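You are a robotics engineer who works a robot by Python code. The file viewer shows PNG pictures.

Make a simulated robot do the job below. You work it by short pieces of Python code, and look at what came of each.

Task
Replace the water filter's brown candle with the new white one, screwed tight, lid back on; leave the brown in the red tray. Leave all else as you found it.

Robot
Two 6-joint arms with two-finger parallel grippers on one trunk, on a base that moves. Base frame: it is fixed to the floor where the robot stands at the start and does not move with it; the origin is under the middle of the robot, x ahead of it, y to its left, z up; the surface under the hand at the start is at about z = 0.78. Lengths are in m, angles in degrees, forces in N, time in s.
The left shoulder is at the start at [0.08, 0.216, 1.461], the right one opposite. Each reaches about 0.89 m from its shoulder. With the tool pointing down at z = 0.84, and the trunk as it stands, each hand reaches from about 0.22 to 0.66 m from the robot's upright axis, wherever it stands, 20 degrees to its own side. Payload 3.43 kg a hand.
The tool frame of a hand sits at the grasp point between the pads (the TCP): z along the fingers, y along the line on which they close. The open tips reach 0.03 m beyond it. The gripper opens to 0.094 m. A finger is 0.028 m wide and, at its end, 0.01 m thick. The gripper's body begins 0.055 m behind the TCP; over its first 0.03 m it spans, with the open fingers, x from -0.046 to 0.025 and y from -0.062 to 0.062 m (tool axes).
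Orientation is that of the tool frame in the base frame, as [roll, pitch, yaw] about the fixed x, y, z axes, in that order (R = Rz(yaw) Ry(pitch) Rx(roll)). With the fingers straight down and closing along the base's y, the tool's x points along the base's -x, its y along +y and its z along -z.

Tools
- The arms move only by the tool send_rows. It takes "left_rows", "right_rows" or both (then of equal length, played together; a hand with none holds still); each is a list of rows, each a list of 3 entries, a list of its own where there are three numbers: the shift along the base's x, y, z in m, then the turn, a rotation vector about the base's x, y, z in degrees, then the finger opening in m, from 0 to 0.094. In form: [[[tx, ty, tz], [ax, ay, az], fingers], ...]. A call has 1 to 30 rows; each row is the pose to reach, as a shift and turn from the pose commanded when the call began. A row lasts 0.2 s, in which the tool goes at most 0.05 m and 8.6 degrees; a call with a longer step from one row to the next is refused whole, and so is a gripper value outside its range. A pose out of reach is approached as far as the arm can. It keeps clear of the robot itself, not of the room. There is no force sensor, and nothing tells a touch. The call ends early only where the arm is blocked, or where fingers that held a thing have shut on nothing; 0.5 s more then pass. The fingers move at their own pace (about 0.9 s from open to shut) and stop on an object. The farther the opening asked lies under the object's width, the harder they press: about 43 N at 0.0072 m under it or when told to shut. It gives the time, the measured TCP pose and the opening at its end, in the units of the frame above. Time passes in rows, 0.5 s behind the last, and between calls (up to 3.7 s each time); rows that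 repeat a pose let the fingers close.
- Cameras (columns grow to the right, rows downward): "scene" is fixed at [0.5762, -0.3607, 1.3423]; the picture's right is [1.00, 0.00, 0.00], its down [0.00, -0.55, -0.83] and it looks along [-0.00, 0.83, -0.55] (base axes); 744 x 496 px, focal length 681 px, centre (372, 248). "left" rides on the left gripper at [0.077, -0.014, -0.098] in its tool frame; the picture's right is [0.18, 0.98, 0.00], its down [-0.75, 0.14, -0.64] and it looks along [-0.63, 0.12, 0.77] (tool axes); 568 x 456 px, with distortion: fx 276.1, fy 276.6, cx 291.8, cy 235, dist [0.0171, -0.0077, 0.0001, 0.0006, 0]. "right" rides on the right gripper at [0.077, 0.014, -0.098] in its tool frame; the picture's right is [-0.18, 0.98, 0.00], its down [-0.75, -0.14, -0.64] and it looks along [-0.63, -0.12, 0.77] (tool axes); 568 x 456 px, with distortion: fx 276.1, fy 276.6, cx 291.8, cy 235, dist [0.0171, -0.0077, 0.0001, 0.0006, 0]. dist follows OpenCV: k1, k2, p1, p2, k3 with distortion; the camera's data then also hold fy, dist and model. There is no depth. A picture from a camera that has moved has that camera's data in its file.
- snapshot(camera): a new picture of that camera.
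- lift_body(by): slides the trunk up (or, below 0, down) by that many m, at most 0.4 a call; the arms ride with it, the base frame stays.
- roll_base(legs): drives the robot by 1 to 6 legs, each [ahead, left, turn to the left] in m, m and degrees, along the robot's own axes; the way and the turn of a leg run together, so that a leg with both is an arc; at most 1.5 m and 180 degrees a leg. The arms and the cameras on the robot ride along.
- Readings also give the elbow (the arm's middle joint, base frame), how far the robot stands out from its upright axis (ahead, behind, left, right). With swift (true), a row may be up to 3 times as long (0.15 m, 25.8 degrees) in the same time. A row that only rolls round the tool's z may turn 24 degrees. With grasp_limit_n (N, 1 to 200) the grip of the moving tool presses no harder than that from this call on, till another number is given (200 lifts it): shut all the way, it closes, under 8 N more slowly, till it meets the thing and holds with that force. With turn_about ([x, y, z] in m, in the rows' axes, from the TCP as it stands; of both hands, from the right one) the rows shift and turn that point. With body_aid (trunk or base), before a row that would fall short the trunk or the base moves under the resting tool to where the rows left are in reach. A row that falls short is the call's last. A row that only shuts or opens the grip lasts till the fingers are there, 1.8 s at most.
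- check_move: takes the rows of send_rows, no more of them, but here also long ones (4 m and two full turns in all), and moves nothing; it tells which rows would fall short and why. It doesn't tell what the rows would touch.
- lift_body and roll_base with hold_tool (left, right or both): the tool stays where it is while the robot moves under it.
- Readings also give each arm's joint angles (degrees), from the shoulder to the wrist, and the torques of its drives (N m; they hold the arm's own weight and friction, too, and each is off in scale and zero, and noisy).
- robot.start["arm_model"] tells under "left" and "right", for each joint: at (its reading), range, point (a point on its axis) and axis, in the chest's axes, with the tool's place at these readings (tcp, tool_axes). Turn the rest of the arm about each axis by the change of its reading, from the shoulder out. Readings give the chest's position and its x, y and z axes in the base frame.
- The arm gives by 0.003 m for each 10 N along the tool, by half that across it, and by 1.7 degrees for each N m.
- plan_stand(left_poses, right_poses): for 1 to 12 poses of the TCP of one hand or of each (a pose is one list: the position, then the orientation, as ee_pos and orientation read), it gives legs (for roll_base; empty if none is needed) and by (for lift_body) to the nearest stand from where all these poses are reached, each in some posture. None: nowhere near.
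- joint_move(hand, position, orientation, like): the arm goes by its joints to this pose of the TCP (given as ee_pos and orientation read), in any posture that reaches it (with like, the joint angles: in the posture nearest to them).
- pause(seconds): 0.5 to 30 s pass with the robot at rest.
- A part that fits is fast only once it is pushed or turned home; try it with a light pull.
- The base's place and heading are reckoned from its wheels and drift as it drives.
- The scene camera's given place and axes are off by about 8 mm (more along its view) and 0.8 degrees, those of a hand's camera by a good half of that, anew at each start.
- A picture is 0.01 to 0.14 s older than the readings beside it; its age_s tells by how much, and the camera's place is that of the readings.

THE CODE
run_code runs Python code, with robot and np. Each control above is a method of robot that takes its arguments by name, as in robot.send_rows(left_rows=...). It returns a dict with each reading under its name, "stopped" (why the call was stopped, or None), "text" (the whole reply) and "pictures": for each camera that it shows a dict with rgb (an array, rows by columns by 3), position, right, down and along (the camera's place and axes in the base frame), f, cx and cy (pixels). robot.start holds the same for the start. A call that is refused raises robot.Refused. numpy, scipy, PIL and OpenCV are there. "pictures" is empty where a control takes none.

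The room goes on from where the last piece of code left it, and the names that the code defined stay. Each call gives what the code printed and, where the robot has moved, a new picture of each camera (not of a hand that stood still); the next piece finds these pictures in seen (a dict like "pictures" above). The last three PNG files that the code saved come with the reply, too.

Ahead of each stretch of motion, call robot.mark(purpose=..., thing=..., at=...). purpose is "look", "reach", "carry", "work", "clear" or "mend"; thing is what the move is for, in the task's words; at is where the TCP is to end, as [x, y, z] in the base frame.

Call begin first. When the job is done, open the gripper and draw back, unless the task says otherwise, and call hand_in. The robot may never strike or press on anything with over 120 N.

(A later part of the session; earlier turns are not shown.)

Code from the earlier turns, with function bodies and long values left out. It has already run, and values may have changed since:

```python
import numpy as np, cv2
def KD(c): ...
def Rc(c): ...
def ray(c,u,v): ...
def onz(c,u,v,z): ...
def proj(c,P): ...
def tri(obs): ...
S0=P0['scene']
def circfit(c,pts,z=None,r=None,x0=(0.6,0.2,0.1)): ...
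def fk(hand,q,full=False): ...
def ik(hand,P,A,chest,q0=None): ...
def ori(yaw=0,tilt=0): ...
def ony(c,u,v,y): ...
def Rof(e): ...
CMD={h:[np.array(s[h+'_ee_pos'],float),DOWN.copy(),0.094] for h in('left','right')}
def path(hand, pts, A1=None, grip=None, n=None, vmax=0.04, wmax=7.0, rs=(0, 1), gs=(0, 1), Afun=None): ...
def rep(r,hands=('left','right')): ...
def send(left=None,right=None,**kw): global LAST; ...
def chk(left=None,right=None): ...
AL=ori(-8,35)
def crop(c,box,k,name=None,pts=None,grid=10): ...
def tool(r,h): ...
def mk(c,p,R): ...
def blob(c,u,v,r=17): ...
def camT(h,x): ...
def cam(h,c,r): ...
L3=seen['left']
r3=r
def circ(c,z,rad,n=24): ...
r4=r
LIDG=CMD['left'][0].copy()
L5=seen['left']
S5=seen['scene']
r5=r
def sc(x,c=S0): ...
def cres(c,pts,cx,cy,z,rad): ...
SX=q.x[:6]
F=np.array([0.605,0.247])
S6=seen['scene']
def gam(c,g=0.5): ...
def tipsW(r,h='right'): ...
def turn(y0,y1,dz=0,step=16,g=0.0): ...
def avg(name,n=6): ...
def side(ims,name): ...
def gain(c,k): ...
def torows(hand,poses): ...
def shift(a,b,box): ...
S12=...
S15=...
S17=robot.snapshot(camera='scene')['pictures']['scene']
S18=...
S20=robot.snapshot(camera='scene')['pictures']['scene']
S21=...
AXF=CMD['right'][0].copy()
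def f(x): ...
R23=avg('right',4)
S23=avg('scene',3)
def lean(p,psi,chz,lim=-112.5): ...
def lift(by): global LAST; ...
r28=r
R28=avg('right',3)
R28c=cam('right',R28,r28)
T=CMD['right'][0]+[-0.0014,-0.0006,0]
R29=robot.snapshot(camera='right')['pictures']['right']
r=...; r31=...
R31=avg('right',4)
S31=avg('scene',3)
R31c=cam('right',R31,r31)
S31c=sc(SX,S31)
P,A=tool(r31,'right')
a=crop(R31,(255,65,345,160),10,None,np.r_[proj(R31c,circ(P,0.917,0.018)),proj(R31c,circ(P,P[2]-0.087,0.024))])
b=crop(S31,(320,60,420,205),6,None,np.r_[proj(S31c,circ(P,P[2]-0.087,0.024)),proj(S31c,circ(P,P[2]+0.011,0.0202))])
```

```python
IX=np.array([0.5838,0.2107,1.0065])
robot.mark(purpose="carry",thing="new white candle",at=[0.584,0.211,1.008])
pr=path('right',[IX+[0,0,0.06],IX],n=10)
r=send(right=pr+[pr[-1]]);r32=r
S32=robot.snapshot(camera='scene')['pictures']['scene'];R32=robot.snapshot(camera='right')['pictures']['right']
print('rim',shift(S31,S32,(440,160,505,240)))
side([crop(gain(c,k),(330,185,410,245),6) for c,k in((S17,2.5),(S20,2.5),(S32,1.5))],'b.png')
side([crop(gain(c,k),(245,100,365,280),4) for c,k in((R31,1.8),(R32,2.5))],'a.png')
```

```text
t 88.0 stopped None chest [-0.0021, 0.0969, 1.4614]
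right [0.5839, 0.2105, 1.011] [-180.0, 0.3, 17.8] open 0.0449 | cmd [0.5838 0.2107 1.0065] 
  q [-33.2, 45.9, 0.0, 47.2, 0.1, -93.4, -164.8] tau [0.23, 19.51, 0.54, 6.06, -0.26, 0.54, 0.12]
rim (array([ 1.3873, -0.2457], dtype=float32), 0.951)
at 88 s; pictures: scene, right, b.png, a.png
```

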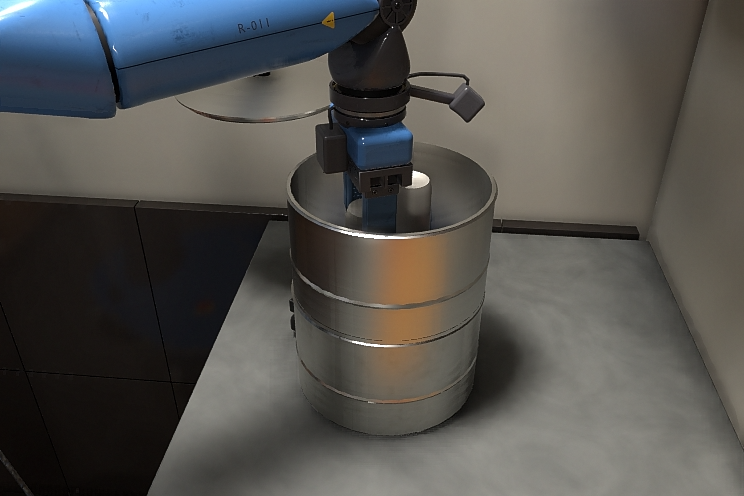

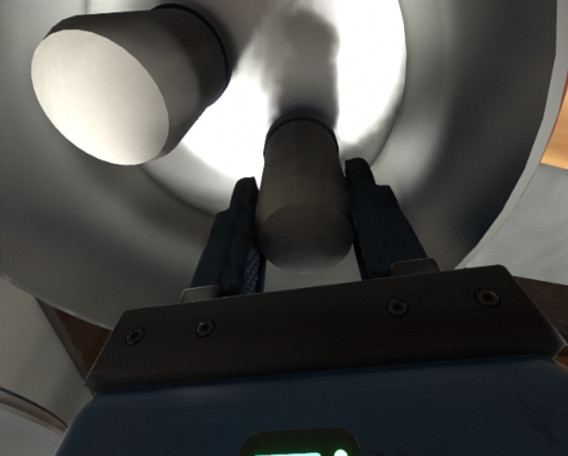

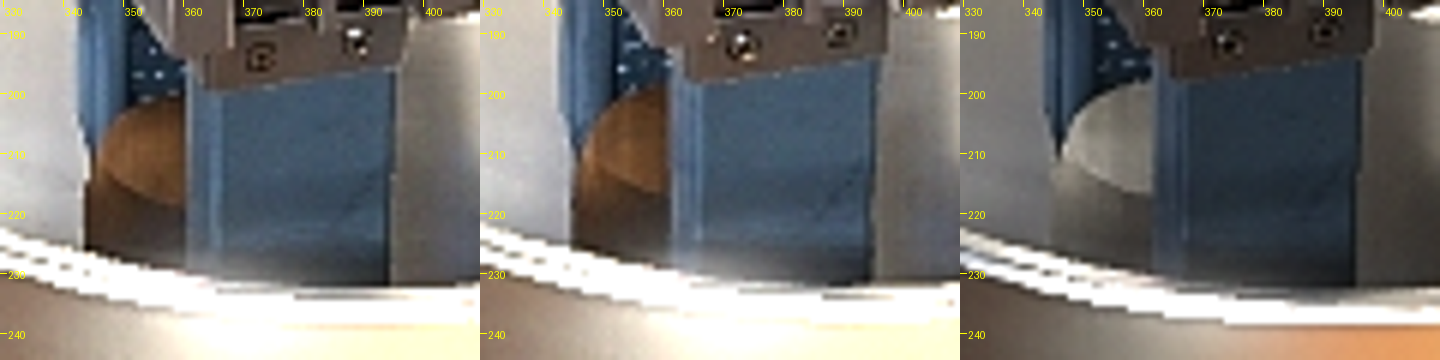

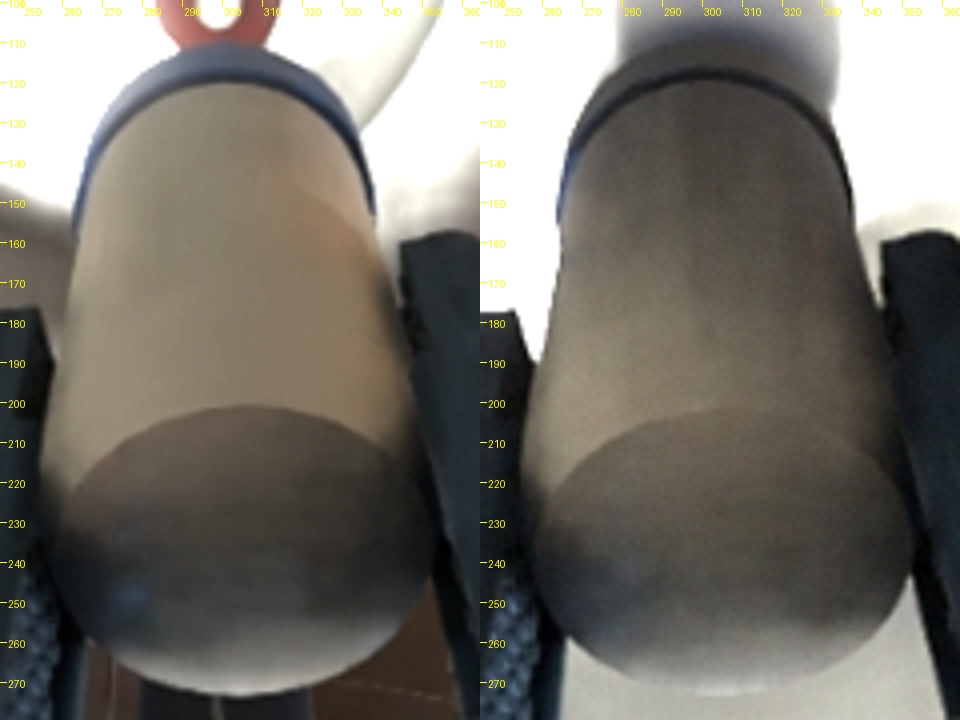

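```python
robot.mark(purpose="work",thing="new white candle",at=[0.584,0.211,1.008])
r=send(right=turn(198,-125,dz=-0.0003,step=16));r33=r
S33=robot.snapshot(camera='scene')['pictures']['scene'];R33=robot.snapshot(camera='right')['pictures']['right']
print('wrist',shift(S32,S33,(360,0,420,60)),'rim',shift(S31,S33,(440,160,505,240)))
side([crop(gain(c,k),(330,185,410,245),5) for c,k in((S15,2.5),(S18,2.5),(S21,2.5),(S33,1.5))],'b.png')
```

```text
t 92.8 stopped None chest [-0.0009, 0.0953, 1.4601]
right [0.5841, 0.2114, 1.0095] [180.0, 0.3, 54.7] open 0.0446 | cmd [0.5838 0.2107 1.0062] 
  q [-33.3, 45.8, 0.0, 47.1, -0.1, -93.2, 158.6] tau [-1.23, 19.35, 0.73, 6.87, 0.27, 0.52, 0.1]
wrist (array([-0.1912,  1.7071], dtype=float32), 0.998) rim (array([ 1.5205, -0.2307], dtype=float32), 0.983)
at 93 s; pictures: scene, right, b.png
```

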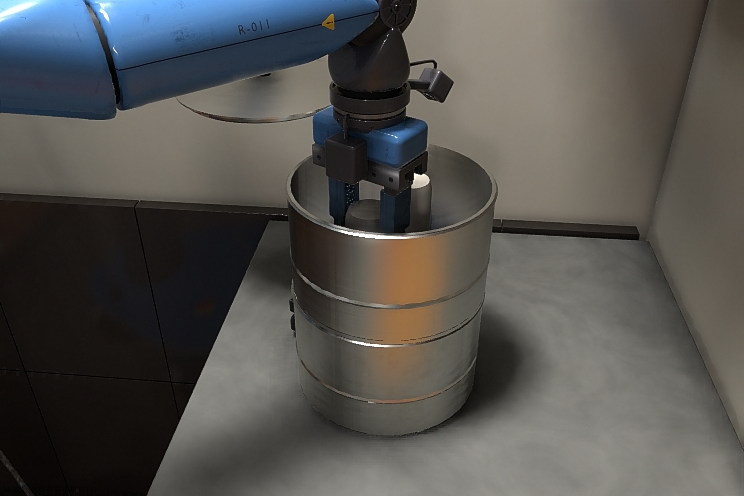

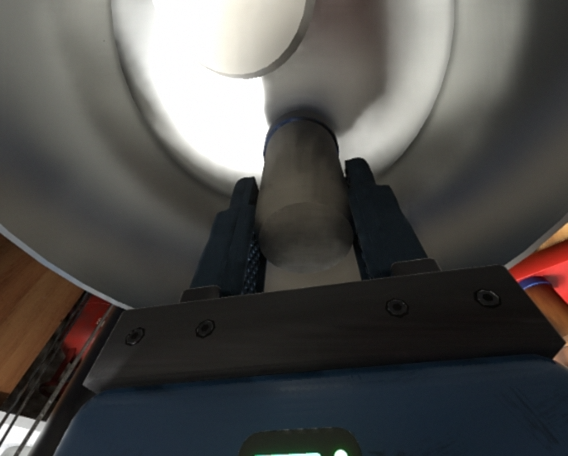

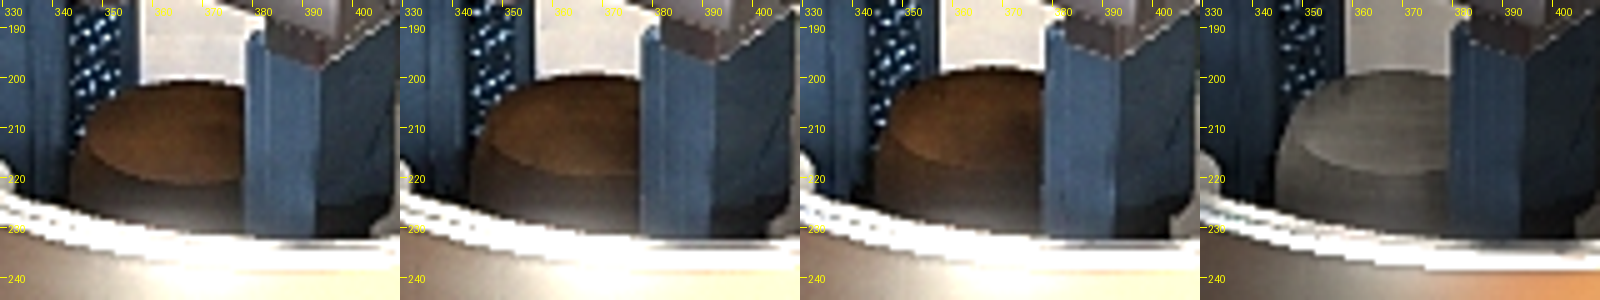

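```python
def rewind(z,y0=-125,y1=198):
    P=np.array([0.5838,0.2108,z])
    r=send(right=[[CMD['right'][0],ori(y0),0.055]])
    assert r['right_opening']>0.051
    pr=turn(y0,y1,step=21,g=0.055);P0=CMD['right'][0].copy()
    for i,p in enumerate(pr): p[0]=P0+(P-P0)*(i+1)/len(pr)
    r=send(right=pr+[[P,ori(y1),0.0]])
    assert 0.043<r['right_opening']<0.047
    return r
robot.mark(purpose="work",thing="new white candle",at=[0.584,0.211,1.004])
SS=[]
for z in (1.0065,1.0052):
    rewind(z)
    r=send(right=turn(198,-125,dz=-0.0018,step=18))
    SS.append(robot.snapshot(camera='scene')['pictures']['scene'])
    print('rim',shift(S31,SS[-1],(440,160,505,240)))
    if r['stopped'] or abs(r['right_joint torques'][6]-0.08)>0.25: break
r35=r
side([crop(gain(c,k),(330,185,410,245),5) for c,k in[(S6,2.5),(S12,2.5)]+[(c,1.5) for c in SS]],'b.png')
```

```text
t 93.8 stopped None chest [-0.0011, 0.0984, 1.4607]
right [0.5846, 0.2126, 1.0081] [180.0, 0.3, 55.0] open 0.0549 | cmd [0.5838 0.2107 1.0062] 
  q [-33.4, 45.9, 0.0, 46.8, -0.1, -92.9, 158.3] tau [0.33, 20.61, 0.52, 7.46, -0.19, 0.01, -0.06]
t 98.7 stopped None chest [-0.001, 0.0979, 1.4607]
right [0.5843, 0.2118, 1.0091] [179.8, -0.1, 18.2] open 0.045 | cmd [0.5838 0.2108 1.0065] 
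  q [-33.4, 45.3, 0.0, 48.1, -0.2, -93.3, -164.8] tau [-0.92, 19.29, 0.74, 6.65, 0.22, -0.09, 0.11]
t 102.9 stopped None chest [-0.0002, 0.0969, 1.4605]
right [0.5843, 0.2113, 1.0072] [179.9, -0.1, 54.8] open 0.045 | cmd [0.5838 0.2108 1.0047] 
  q [-33.3, 45.4, 0.0, 47.6, -0.1, -92.8, 158.3] tau [-0.08, 20.58, 0.62, 6.29, -0.1, 0.12, 0.04]
rim (array([ 1.3127, -0.3508], dtype=float32), 0.957)
t 103.7 stopped None chest [0.0005, 0.0964, 1.4608]
right [0.5846, 0.2109, 1.005] [179.9, 0.0, 54.9] open 0.0551 | cmd [0.5838 0.2108 1.0047] 
  q [-33.3, 45.4, 0.0, 47.4, -0.1, -92.7, 158.4] tau [-0.13, 21.14, 1.08, 7.38, -0.13, 0.07, 0.02]
t 108.6 stopped None chest [0.0008, 0.0963, 1.4608]
right [0.5852, 0.2107, 1.0073] [-180.0, 0.0, 17.7] open 0.0455 | cmd [0.5838 0.2108 1.0052] 
  q [-33.3, 45.6, 0.0, 47.1, -0.1, -92.7, -164.6] tau [-0.78, 20.87, 1.01, 7.88, 0.14, -0.23, 0.08]
t 112.8 stopped None chest [0.0003, 0.0969, 1.4608]
right [0.5857, 0.211, 1.0044] [-179.9, 0.0, 54.9] open 0.0455 | cmd [0.5838 0.2108 1.0034] 
  q [-33.2, 45.6, 0.0, 46.9, 0.0, -92.4, 158.2] tau [1.58, 21.45, 0.81, 7.3, -0.56, -0.09, 0.1]
rim (array([ 1.6195, -0.1754], dtype=float32), 0.982)
at 113 s; pictures: scene, right, b.png
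```

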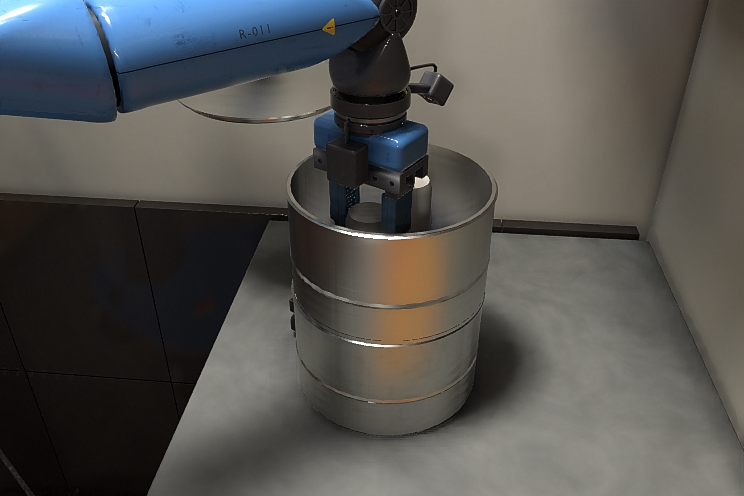

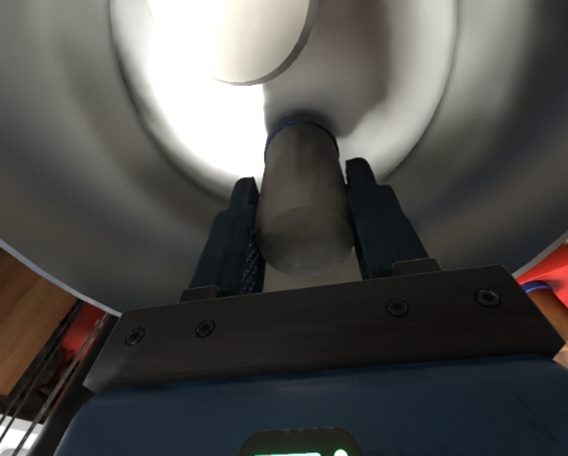

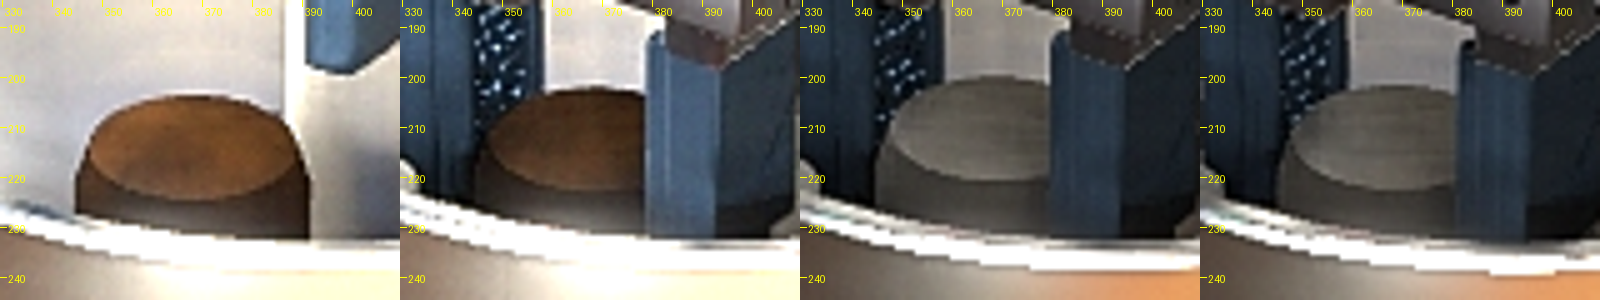

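```python
def rewind(z,y0=-125,y1=198,xy=(0.5845,0.2108)):
    P=np.array([xy[0],xy[1],z])
    r=send(right=[[CMD['right'][0],ori(y0),0.055]])
    assert r['right_opening']>0.051
    pr=turn(y0,y1,step=21,g=0.055);P0=CMD['right'][0].copy()
    for i,p in enumerate(pr): p[0]=P0+(P-P0)*(i+1)/len(pr)
    r=send(right=pr+[[P,ori(y1),0.0]])
    assert 0.043<r['right_opening']<0.047
    return r
robot.mark(purpose="work",thing="new white candle",at=[0.584,0.211,1.003])
rewind(1.0042)
r=send(right=turn(198,-70,dz=-0.0025,step=18));psi=-70
while psi>-125 and not r['stopped'] and abs(r['right_joint torques'][6]-0.08)<0.25:
    n=max(psi-28,-125)
    r=send(right=turn(psi,n,dz=-0.0002,step=18));psi=n
r36=r;print(psi)
S36=robot.snapshot(camera='scene')['pictures']['scene']
print('rim',shift(S31,S36,(440,160,505,240)))
side([crop(gain(c,k),(330,165,440,245),5) for c,k in[(S6,2.5),(SS[-1],1.5),(S36,1.5)]],'b.png')
```

```text
t 113.6 stopped None chest [0.0005, 0.0963, 1.4608]
right [0.5861, 0.2106, 1.0054] [-179.9, 0.0, 54.8] open 0.0541 | cmd [0.5838 0.2108 1.0034] 
  q [-33.2, 45.8, 0.0, 46.6, 0.0, -92.3, 158.3] tau [-0.21, 21.24, 0.79, 7.16, -0.12, 0.01, 0.03]
t 118.6 stopped None chest [0.0004, 0.0963, 1.4608]
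right [0.5844, 0.2112, 1.0045] [179.8, 0.1, 18.3] open 0.0449 | cmd [0.5845 0.2108 1.0042] 
  q [-33.3, 45.8, 0.0, 46.6, -0.1, -92.5, -165.0] tau [0.11, 21.3, 1.2, 7.54, -0.15, 0.14, 0.04]
t 122.2 stopped None chest [0.0001, 0.0969, 1.4608]
right [0.583, 0.212, 1.0055] [179.8, 0.1, 110.0] open 0.0449 | cmd [0.5845 0.2108 1.0017] 
  q [-33.3, 45.4, 0.0, 47.1, -0.1, -92.4, 103.3] tau [1.43, 20.06, 0.91, 5.74, -0.71, -0.2, 0.08]
t 123.2 stopped None chest [-0.0007, 0.0949, 1.4601]
right [0.5834, 0.2121, 1.0054] [179.9, 0.2, 81.9] open 0.0449 | cmd [0.5845 0.2108 1.0015] 
  q [-33.4, 45.7, 0.0, 46.4, -0.1, -92.1, 131.4] tau [0.16, 20.18, 1.04, 6.93, -0.11, 0.23, -0.03]
t 124.2 stopped None chest [-0.0007, 0.0949, 1.4601]
right [0.5841, 0.2113, 1.0033] [179.9, 0.1, 55.0] open 0.0449 | cmd [0.5845 0.2108 1.0013] 
  q [-33.3, 45.8, 0.0, 46.2, -0.1, -92.1, 158.2] tau [-0.31, 21.1, 0.54, 6.62, -0.06, 0.28, 0.12]
-125
rim (array([ 1.5135, -0.3   ], dtype=float32), 0.98)
at 124 s; pictures: scene, b.png
```

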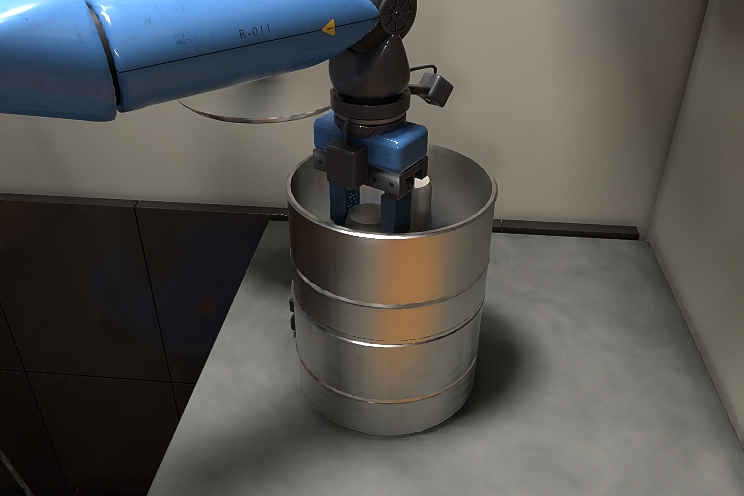

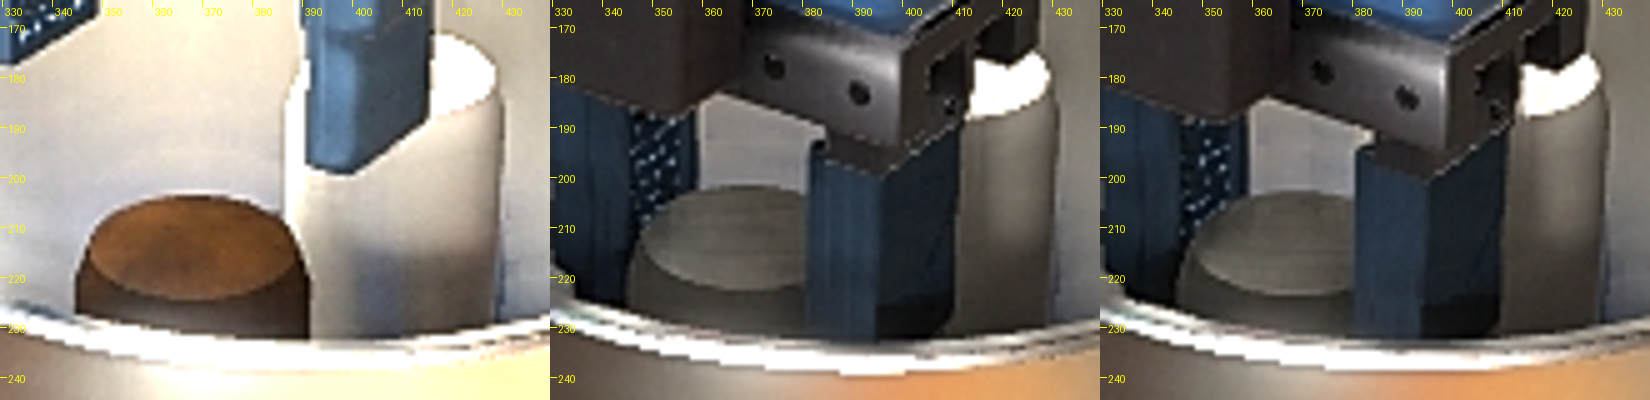

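```python
robot.mark(purpose="work",thing="new white candle",at=[0.584,0.211,1.002])
rewind(1.0035,y1=135,xy=(0.5842,0.2112))
S37=robot.snapshot(camera='scene')['pictures']['scene'];R37=robot.snapshot(camera='right')['pictures']['right']
r=send(right=turn(135,55,dz=-0.004,step=16));psi=55
LOG=[]
def wshift(S): return shift(S37,S,(420,195,436,222))[0][0]
while psi>-125 and not r['stopped'] and abs(r['right_joint torques'][6]-0.07)<0.22:
    n=max(psi-16,-125)
    r=send(right=turn(psi,n,dz=-0.0001,step=18));psi=n
    S=robot.snapshot(camera='scene')['pictures']['scene'];LOG.append((psi,r,S))
    try: w=wshift(S)
    except Exception as e: w=9
    print(psi,'other candle shift',w)
    if abs(w)>1.5: break
r38=r;print(psi)
S38=robot.snapshot(camera='scene')['pictures']['scene']
print('rim',shift(S31,S38,(440,160,505,240)))
side([crop(gain(c,k),(330,165,440,245),5) for c,k in[(S6,2.5),(S37,1.5),(S38,1.5)]],'b.png')
```

```text
t 124.9 stopped None chest [-0.0003, 0.0969, 1.4604]
right [0.5852, 0.2111, 1.0031] [179.9, 0.2, 55.0] open 0.0549 | cmd [0.5845 0.2108 1.0013] 
  q [-33.3, 45.9, 0.0, 46.0, -0.1, -91.9, 158.2] tau [-0.18, 21.06, 1.08, 6.51, -0.16, 0.05, 0.03]
t 129.4 stopped None chest [-0.0004, 0.0959, 1.4596]
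right [0.5849, 0.2098, 1.0051] [179.8, 0.1, -45.0] open 0.0453 | cmd [0.5842 0.2112 1.0035] 
  q [-33.2, 45.8, 0.0, 46.5, 0.1, -92.5, -102.0] tau [0.4, 20.73, 0.97, 7.4, -0.2, 0.25, 0.07]
t 131.0 stopped None chest [-0.0011, 0.0966, 1.4609]
right [0.5848, 0.2098, 1.0047] [179.8, 0.2, -125.2] open 0.0453 | cmd [0.5842 0.2112 0.9995] 
  q [-33.1, 45.8, 0.0, 46.4, 0.2, -92.1, -21.8] tau [0.16, 17.64, 0.53, 5.68, -0.14, 0.49, 0.07]
t 131.7 stopped None chest [-0.0011, 0.0966, 1.4608]
right [0.5848, 0.2098, 1.0046] [179.8, 0.0, -141.1] open 0.0453 | cmd [0.5842 0.2112 0.9994] 
  q [-33.2, 45.7, 0.0, 46.5, 0.2, -92.1, -5.9] tau [-0.17, 17.93, 0.91, 5.56, -0.15, 0.46, 0.11]
39 other candle shift 0.06656532
t 132.4 stopped None chest [-0.001, 0.097, 1.4608]
right [0.5848, 0.2114, 1.0046] [180.0, 0.1, -157.0] open 0.0453 | cmd [0.5842 0.2112 0.9993] 
  q [-33.1, 45.6, 0.0, 46.7, 0.2, -92.2, 10.1] tau [1.31, 16.95, 0.81, 5.58, -0.47, 0.08, 0.05]
23 other candle shift 0.049392335
t 133.1 stopped None chest [-0.0014, 0.0966, 1.4608]
right [0.5849, 0.2114, 1.0045] [179.8, 0.2, -173.0] open 0.0453 | cmd [0.5842 0.2112 0.9992] 
  q [-33.2, 45.7, 0.0, 46.4, 0.1, -92.0, 26.0] tau [0.86, 18.33, 0.76, 6.28, -0.28, 1.05, 0.15]
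7 other candle shift 0.07450144
t 133.8 stopped None chest [-0.0011, 0.0966, 1.4608]
right [0.5848, 0.2114, 1.0045] [179.7, 0.0, 170.9] open 0.0453 | cmd [0.5842 0.2112 0.9991] 
  q [-33.2, 45.6, 0.0, 46.6, 0.1, -92.1, 42.2] tau [-0.49, 18.22, 0.6, 5.79, -0.12, 0.47, 0.2]
-9 other candle shift 0.1204122
t 134.7 stopped None chest [-0.0007, 0.0979, 1.4594]
right [0.5846, 0.2146, 1.0043] [179.9, 0.0, 155.7] open 0.0453 | cmd [0.5842 0.2112 0.999 ] 
  q [-33.4, 45.8, 0.0, 46.4, 0.1, -92.0, 57.7] tau [3.5, 15.95, 0.74, 4.77, -0.86, -0.39, 0.44]
-25 other candle shift 9
-25
rim (array([ 3.5718, -3.6553], dtype=float32), 0.651)
at 135 s; pictures: scene, right, b.png
```

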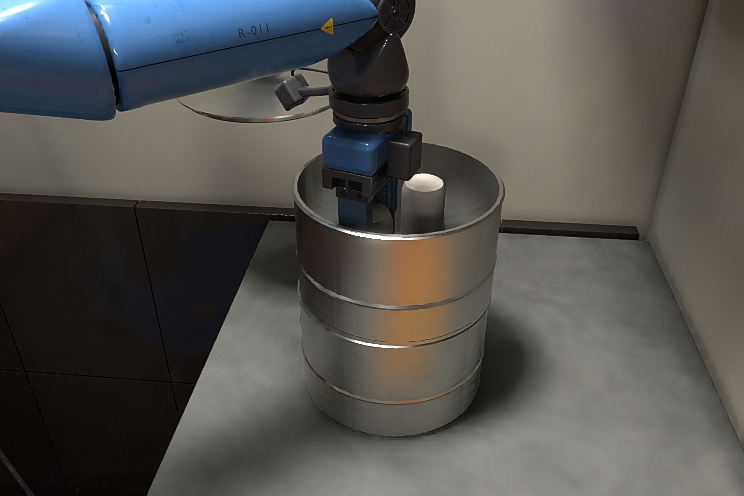

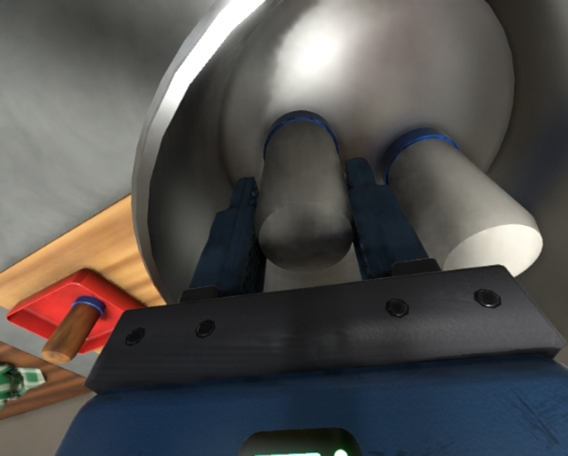

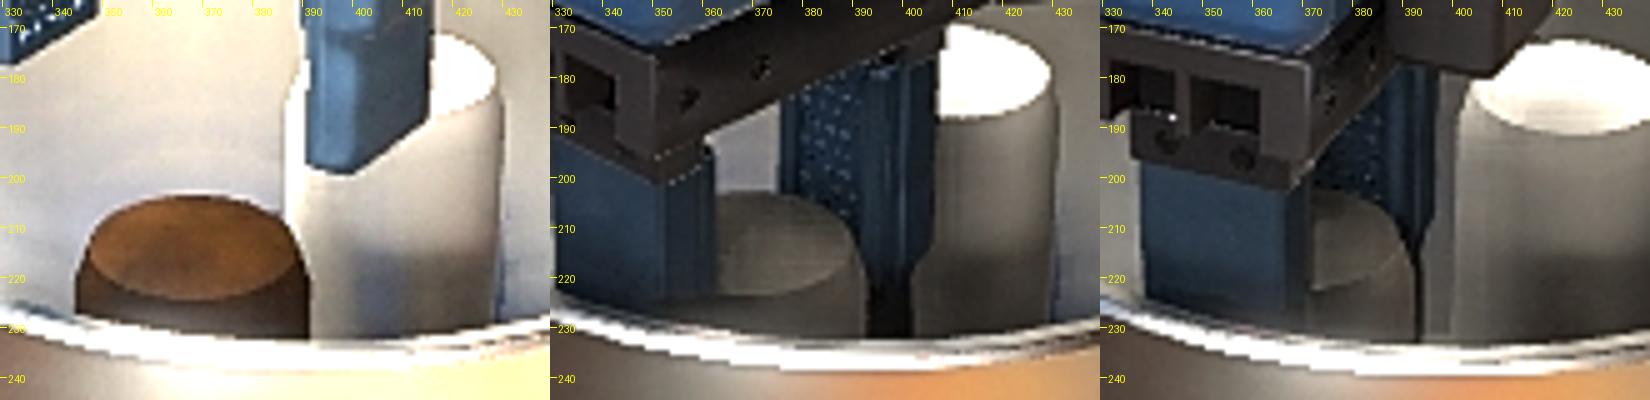

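```python
R38=seen['right']
robot.mark(purpose="work",thing="new white candle",at=[0.584,0.213,1.002])
P=CMD['right'][0].copy();P1=P+[0,0.001,-0.0045];P2=P+[0,0.0015,-0.009]
r=send(right=[[P1,ori(-25),0.0],[P2,ori(-25),0.0],[P2,ori(-26),0.0],[P2,ori(-27),0.0],[P2,ori(-28),0.0]]);r39=r
S39=robot.snapshot(camera='scene')['pictures']['scene']
print('rim',shift(S38,S39,(440,160,512,240)),'other',shift(S38,S39,(430,195,452,222)),'base',shift(S38,S39,(300,390,490,440)))
side([crop(gain(c,k),(330,165,460,245),5) for c,k in[(S38,1.5),(S39,1.5)]],'b.png')
```

```text
t 135.9 stopped None chest [-0.0041, 0.0958, 1.461]
right [0.5845, 0.2155, 1.0038] [179.9, 0.3, 153.8] open 0.0456 | cmd [0.5842 0.2127 0.99  ] 
  q [-33.5, 46.8, 0.0, 44.1, -0.1, -90.8, 59.6] tau [1.83, 10.29, 1.47, 1.13, -0.35, 0.9, 1.29]
rim (array([ 0.5399, -0.1815], dtype=float32), 0.994) other (array([0.6264, 0.2574], dtype=float32), 0.994) base (array([0.1909, 0.1273], dtype=float32), 0.996)
at 136 s; pictures: scene, b.png
```

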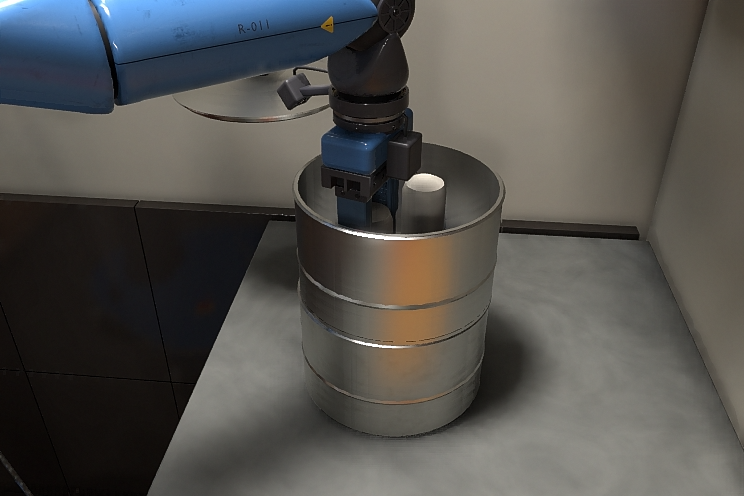

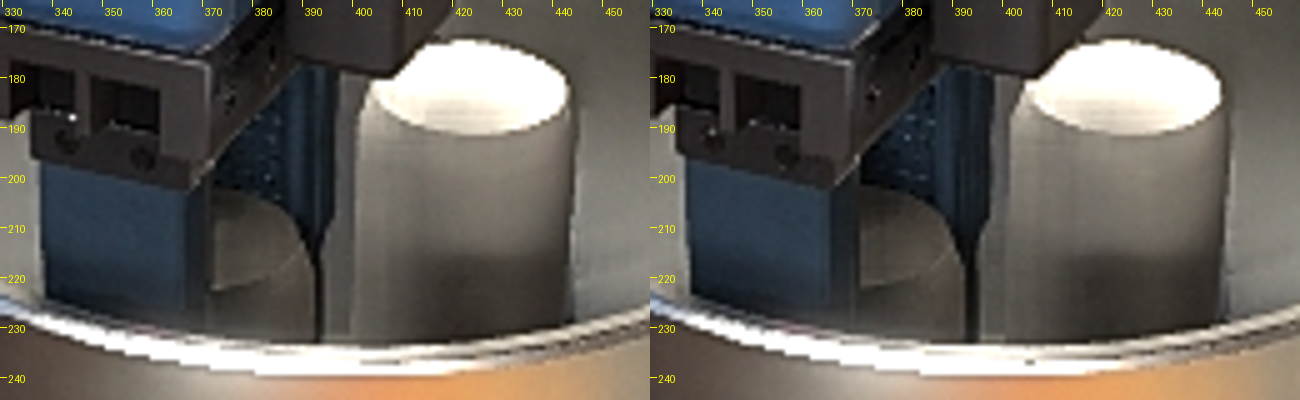

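```python
robot.mark(purpose="clear",thing="new white candle",at=[0.655,0.02,1.075])
P=np.array([0.5845,0.2148,1.003])
r=send(right=[[(P+P2)/2,ori(-27),0.0],[P,ori(-26),0.0],[P,ori(-26),0.057]])
assert r['right_opening']>0.053
pr=path('right',[P+[0,0,0.05],P+[0.002,-0.004,0.098],[0.655,0.02,1.085]],ori(-30),vmax=0.04)
for p,A,g in pr: print(p)
t=chk(right=pr)
if 'every row' in t:
    r=send(right=pr);r40=r
    S40=avg('scene',4)
    crop(S40,(285,130,510,250),6,'a.png')
```

```text
t 137.0 stopped None chest [-0.0003, 0.0967, 1.4611]
right [0.5855, 0.2146, 1.0052] [-180.0, 0.0, 154.0] open 0.0572 | cmd [0.5845 0.2148 1.003 ] 
  q [-33.5, 46.2, 0.0, 45.9, 0.0, -92.0, 59.3] tau [0.29, 20.86, 0.28, 6.99, -0.11, 0.17, -0.01]
[0.5845 0.2148 1.0106]
[0.5846 0.2146 1.0332]
[0.5852 0.2134 1.0691]
[0.5943 0.1886 1.0888]
[0.6071 0.1532 1.0913]
[0.6199 0.1176 1.091 ]
[0.6327 0.0821 1.0894]
[0.6448 0.0484 1.0872]
[0.6525 0.0271 1.0856]
[0.655 0.02  1.085]
every row is in reach
t 139.4 stopped None chest [-0.0006, 0.0968, 1.4611]
right [0.6559, 0.0166, 1.0861] [-180.0, -0.2, 150.0] open 0.0572 | cmd [0.655 0.02  1.085] 
  q [-13.3, 44.3, 0.0, 63.9, 0.2, -108.4, 43.4] tau [0.26, 20.12, 0.81, 7.36, -0.2, 0.03, 0.09]
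at 139 s; pictures: scene, right, left, a.png
```

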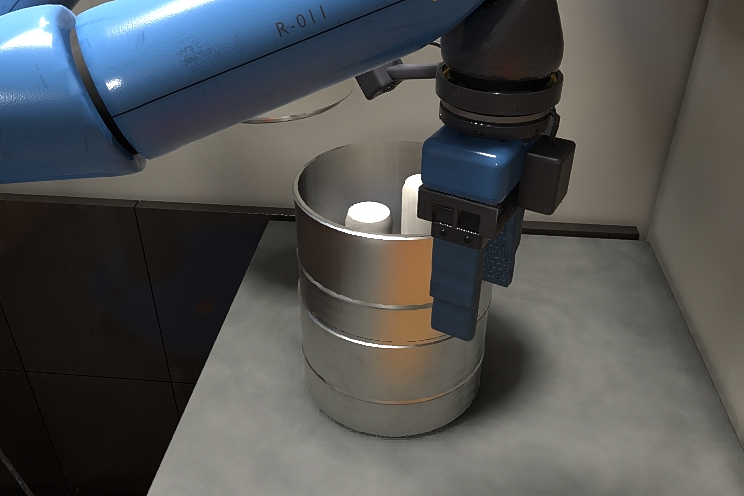

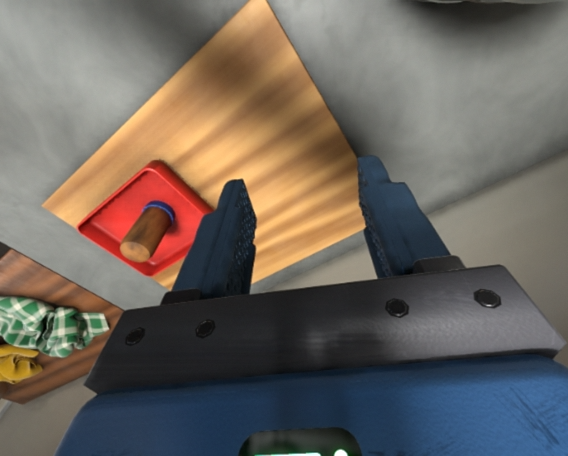

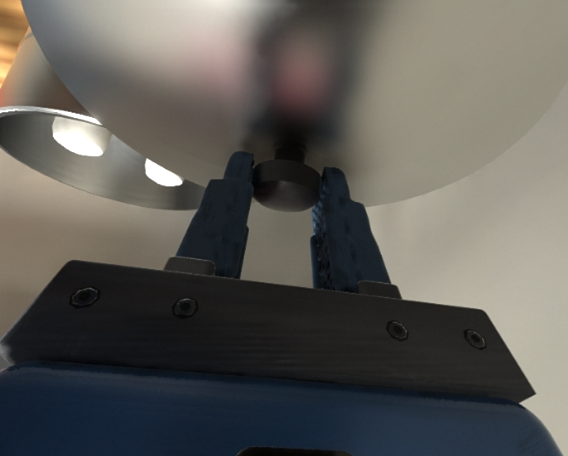

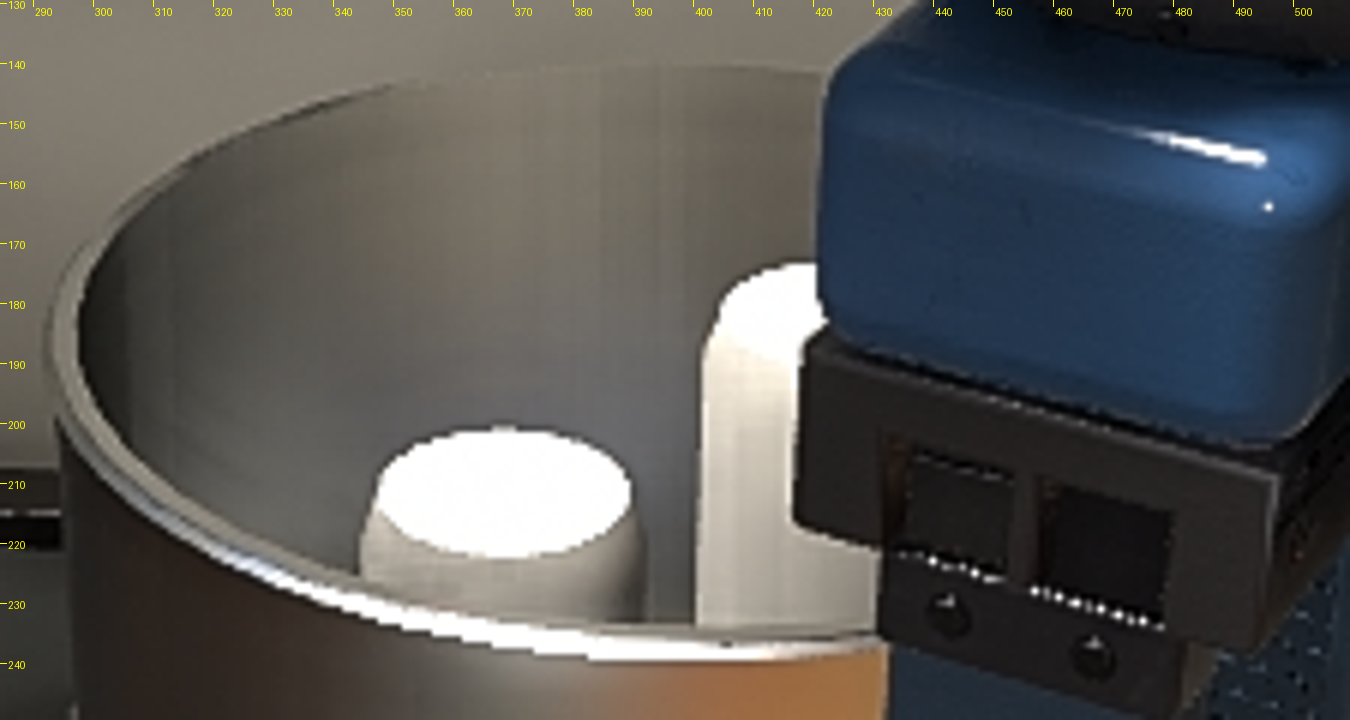

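```python
L40=seen['left']
print('lid in hand',shift(L5,L40,(235,140,345,215)),shift(L5,L40,(380,150,500,215)),'scene',shift(S5,S31,(200,105,310,130)))
LG2=LIDG+[0.008,-0.0013,0]
robot.mark(purpose="carry",thing="lid of the water filter",at=[0.6035,0.248,1.083])
pl=path('left',[LG2+[-0.008,0.01,0.055],LG2+[0,0,0.018]],vmax=0.034)
for p,A,g in pl: print(p)
t=chk(left=pl)
if 'every row' in t:
    r=send(left=pl+[pl[-1]]);r41=r
    S41=avg('scene',4)
    a=crop(S41,(280,110,440,250),5);b=crop(S0,(272,110,432,250),5);side([a,b],'a.png')
```

```text
lid in hand (array([ 0.0095, -0.0556], dtype=float32), 0.999) (array([-14.2358,   4.2698], dtype=float32), 0.928) scene (array([-5.1359, -0.2776], dtype=float32), 0.302)
[0.4542 0.4299 1.1107]
[0.4668 0.4146 1.1128]
[0.4867 0.3903 1.1156]
[0.5077 0.3647 1.1181]
[0.5287 0.339  1.1197]
[0.5497 0.3133 1.1201]
[0.5708 0.2876 1.1185]
[0.5904 0.2636 1.113 ]
[0.6014 0.2502 1.1037]
[0.6036 0.2475 1.0981]
every row is in reach
t 141.8 stopped None chest [-0.0003, 0.0965, 1.4611]
left [0.6064, 0.2448, 1.0979] [-179.7, 35.0, 172.0] open 0.0332 | cmd [0.6036 0.2475 1.0981] 
  q [-6.9, 14.8, 0.0, 109.3, 0.8, -89.1, -0.9] tau [-1.14, 14.96, 0.5, 7.05, -0.04, 0.91, -0.02]
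at 142 s; pictures: scene, left, a.png
```

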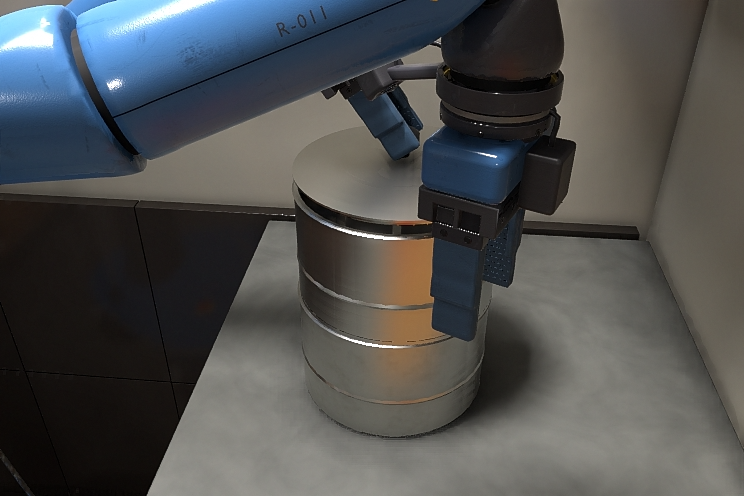

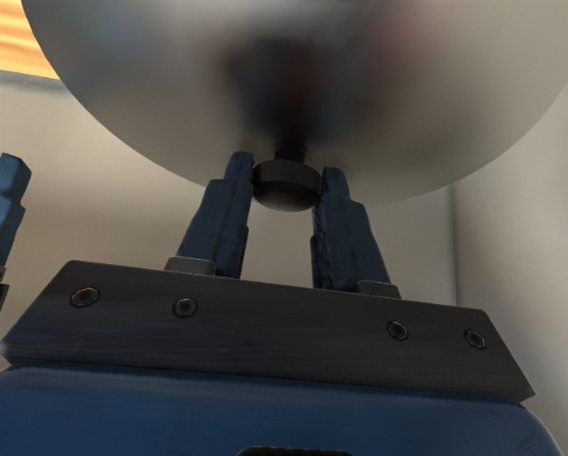

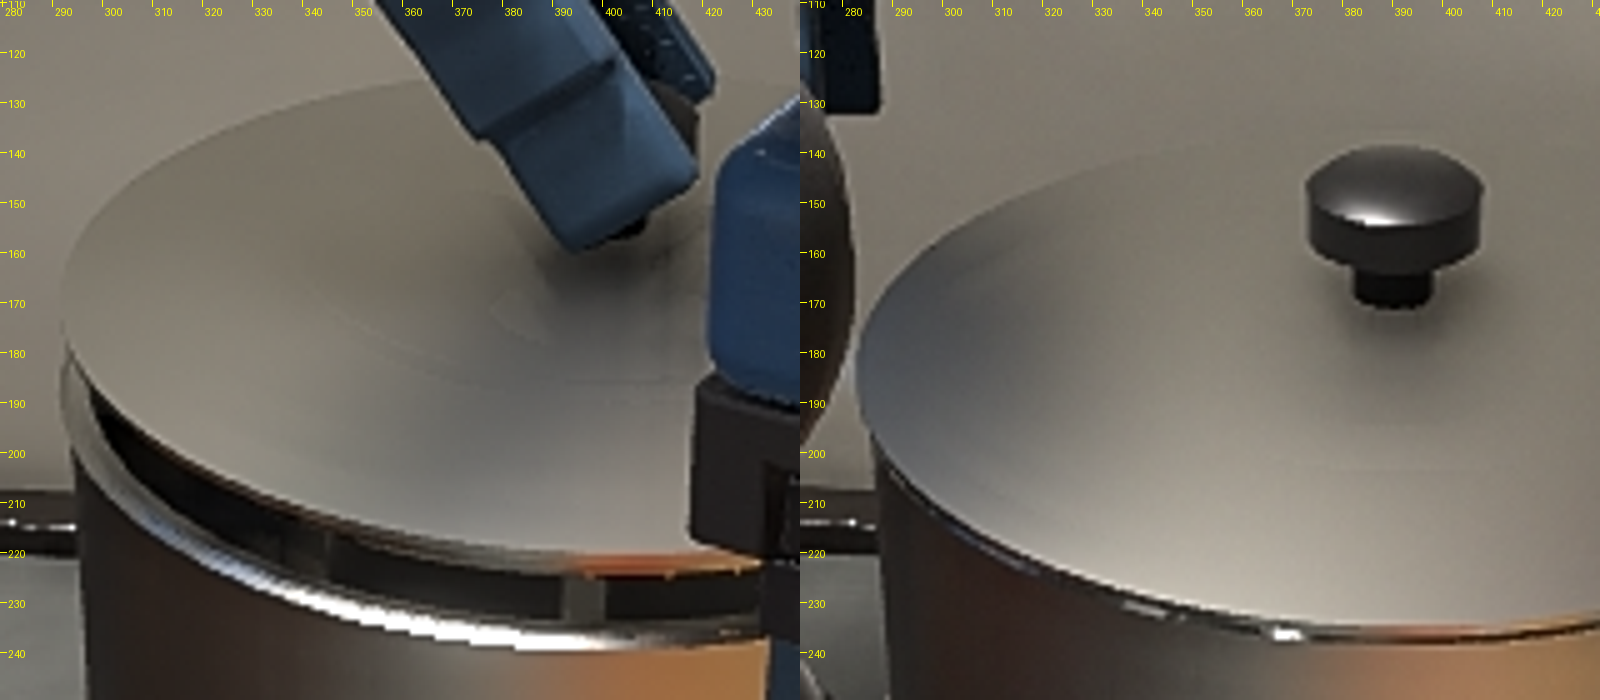

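```python
for x in (r3,r4,r5,r41):
    P,A=fk('left',x['left_joint angles']);C=np.array(x['chest axes']).T
    print(C@P+x['chest position'],x['left_ee_pos'],x['chest axes'],x['robot x, y, heading'])
L41=seen['left'];L41c=cam('left',L41,r41)
Sc=sc(SX)
l0=[(282.8,183),(290,165),(305,154),(290,203),(310,218),(340,229),(370,233.7),(400,234.5)]
l1=[(291.6,169),(300,151.5),(320,138.7),(300,189),(320,203.5),(350,214),(380,218.7),(410,220)]
for dz in (0.013,0.015,0.017,0.019):
    a=circfit(Sc,l0,z=1.034,r=0.1055,x0=(0.6,0.25))[0];b=circfit(Sc,l1,z=1.034+dz,r=0.1055,x0=(0.6,0.25))[0];print(dz,b-a)
side([crop(c,(0,0,110,120),5) for c in(L3,L41)],'a.png')
side([crop(c,(410,150,520,310),5) for c in(L3,L41)],'b.png')
```

```text
[0.5955 0.2502 1.0831] [0.5954, 0.25, 1.0836] [[1.0, -0.0015, -0.0001], [0.0015, 1.0, 0.0], [0.0001, 0.0, 1.0]] [-0.0005, 0.0977, 0.0]
[0.5951 0.2502 1.082 ] [0.5953, 0.2495, 1.0831] [[1.0, -0.0015, -0.0004], [0.0015, 1.0, 0.0], [0.0004, 0.0, 1.0]] [-0.0005, 0.0977, 0.0]
[0.4514 0.4353 1.1128] [0.451, 0.4335, 1.1135] [[1.0, -0.0015, -0.0004], [0.0015, 1.0, -0.0002], [0.0004, 0.0002, 1.0]] [-0.0005, 0.0977, 0.0]
[0.605  0.2447 1.0996] [0.6064, 0.2448, 1.0979] [[1.0, -0.0014, -0.0005], [0.0014, 1.0, -0.0003], [0.0005, 0.0003, 1.0]] [-0.0005, 0.0977, 0.0]
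0.013 [0.0099 0.0027]
0.015 [ 0.0104 -0.001 ]
0.017 [ 0.011  -0.0046]
0.019 [ 0.0116 -0.0083]
at 142 s; pictures: a.png, b.png
```

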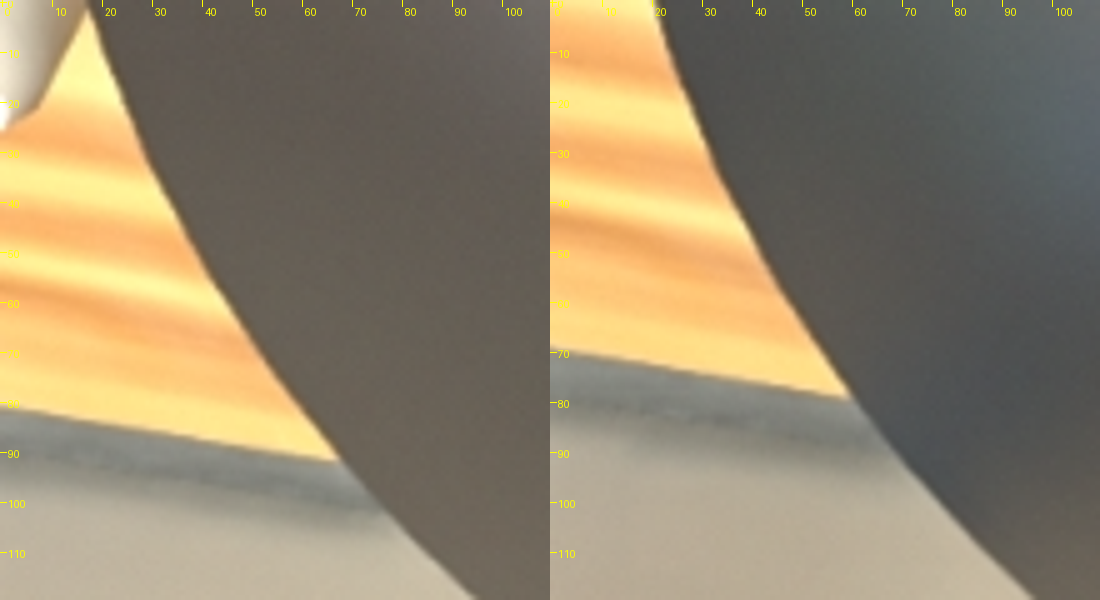

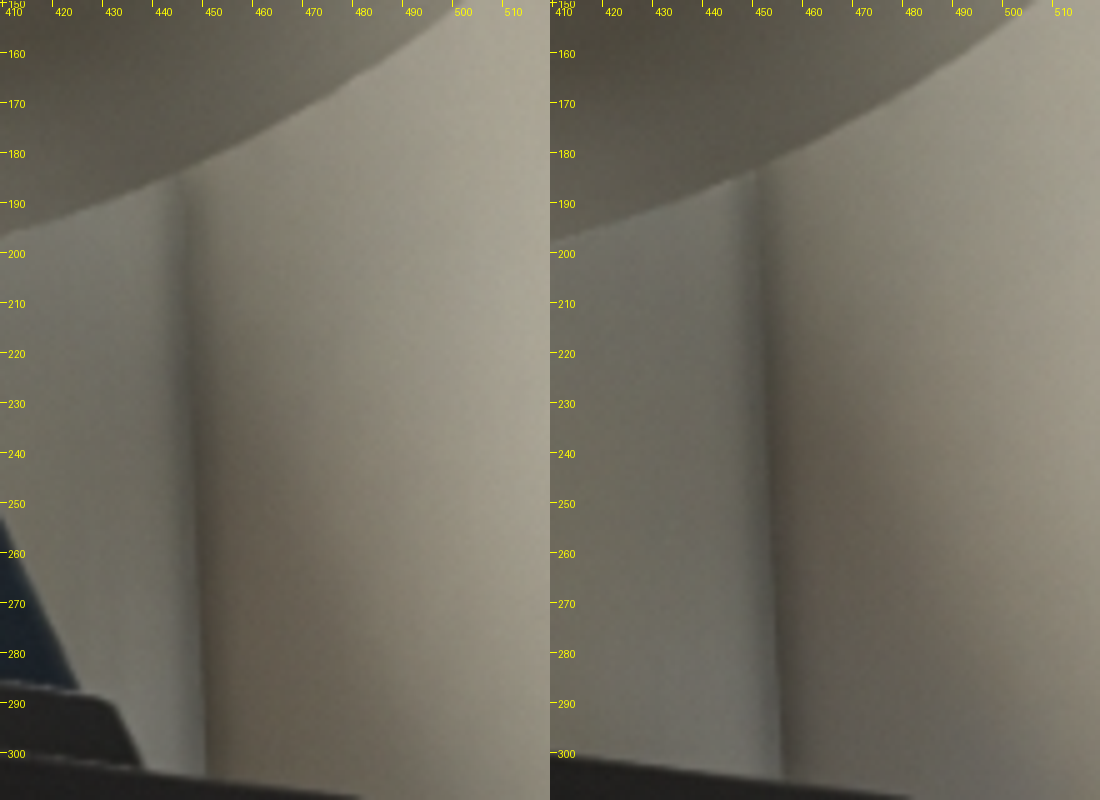

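```python
robot.mark(purpose="carry",thing="lid of the water filter",at=[0.6035,0.248,1.082])
P=CMD['left'][0].copy();d=np.array([-0.002,0.0022,0])
pl=[[P+d*0.7+[0,0,-0.002],AL,0.0],[P+d+[0,0,-0.006],AL,0.0],[P+d+[0,0,-0.011],AL,0.0],[P+d+[0,0,-0.016],AL,0.0],[P+d+[0,0,-0.0195],AL,0.0],[P+d+[0,0,-0.021],AL,0.0],[P+d+[0,0,-0.021],AL,0.0]]
r=send(left=pl);r42=r
S42=avg('scene',4)
a=crop(S42,(280,110,440,250),5);b=crop(S0,(272,110,432,250),5);side([a,b],'a.png')
```

```text
t 143.2 stopped None chest [0.0002, 0.0967, 1.461]
left [0.6028, 0.2484, 1.0829] [-179.9, 35.2, 171.9] open 0.0332 | cmd [0.6016 0.2497 1.0771] 
  q [-6.5, 13.1, 0.0, 108.4, 1.0, -86.3, -1.3] tau [0.18, 10.6, 0.37, 5.87, -0.08, -0.06, -0.1]
at 143 s; pictures: scene, left, a.png
```

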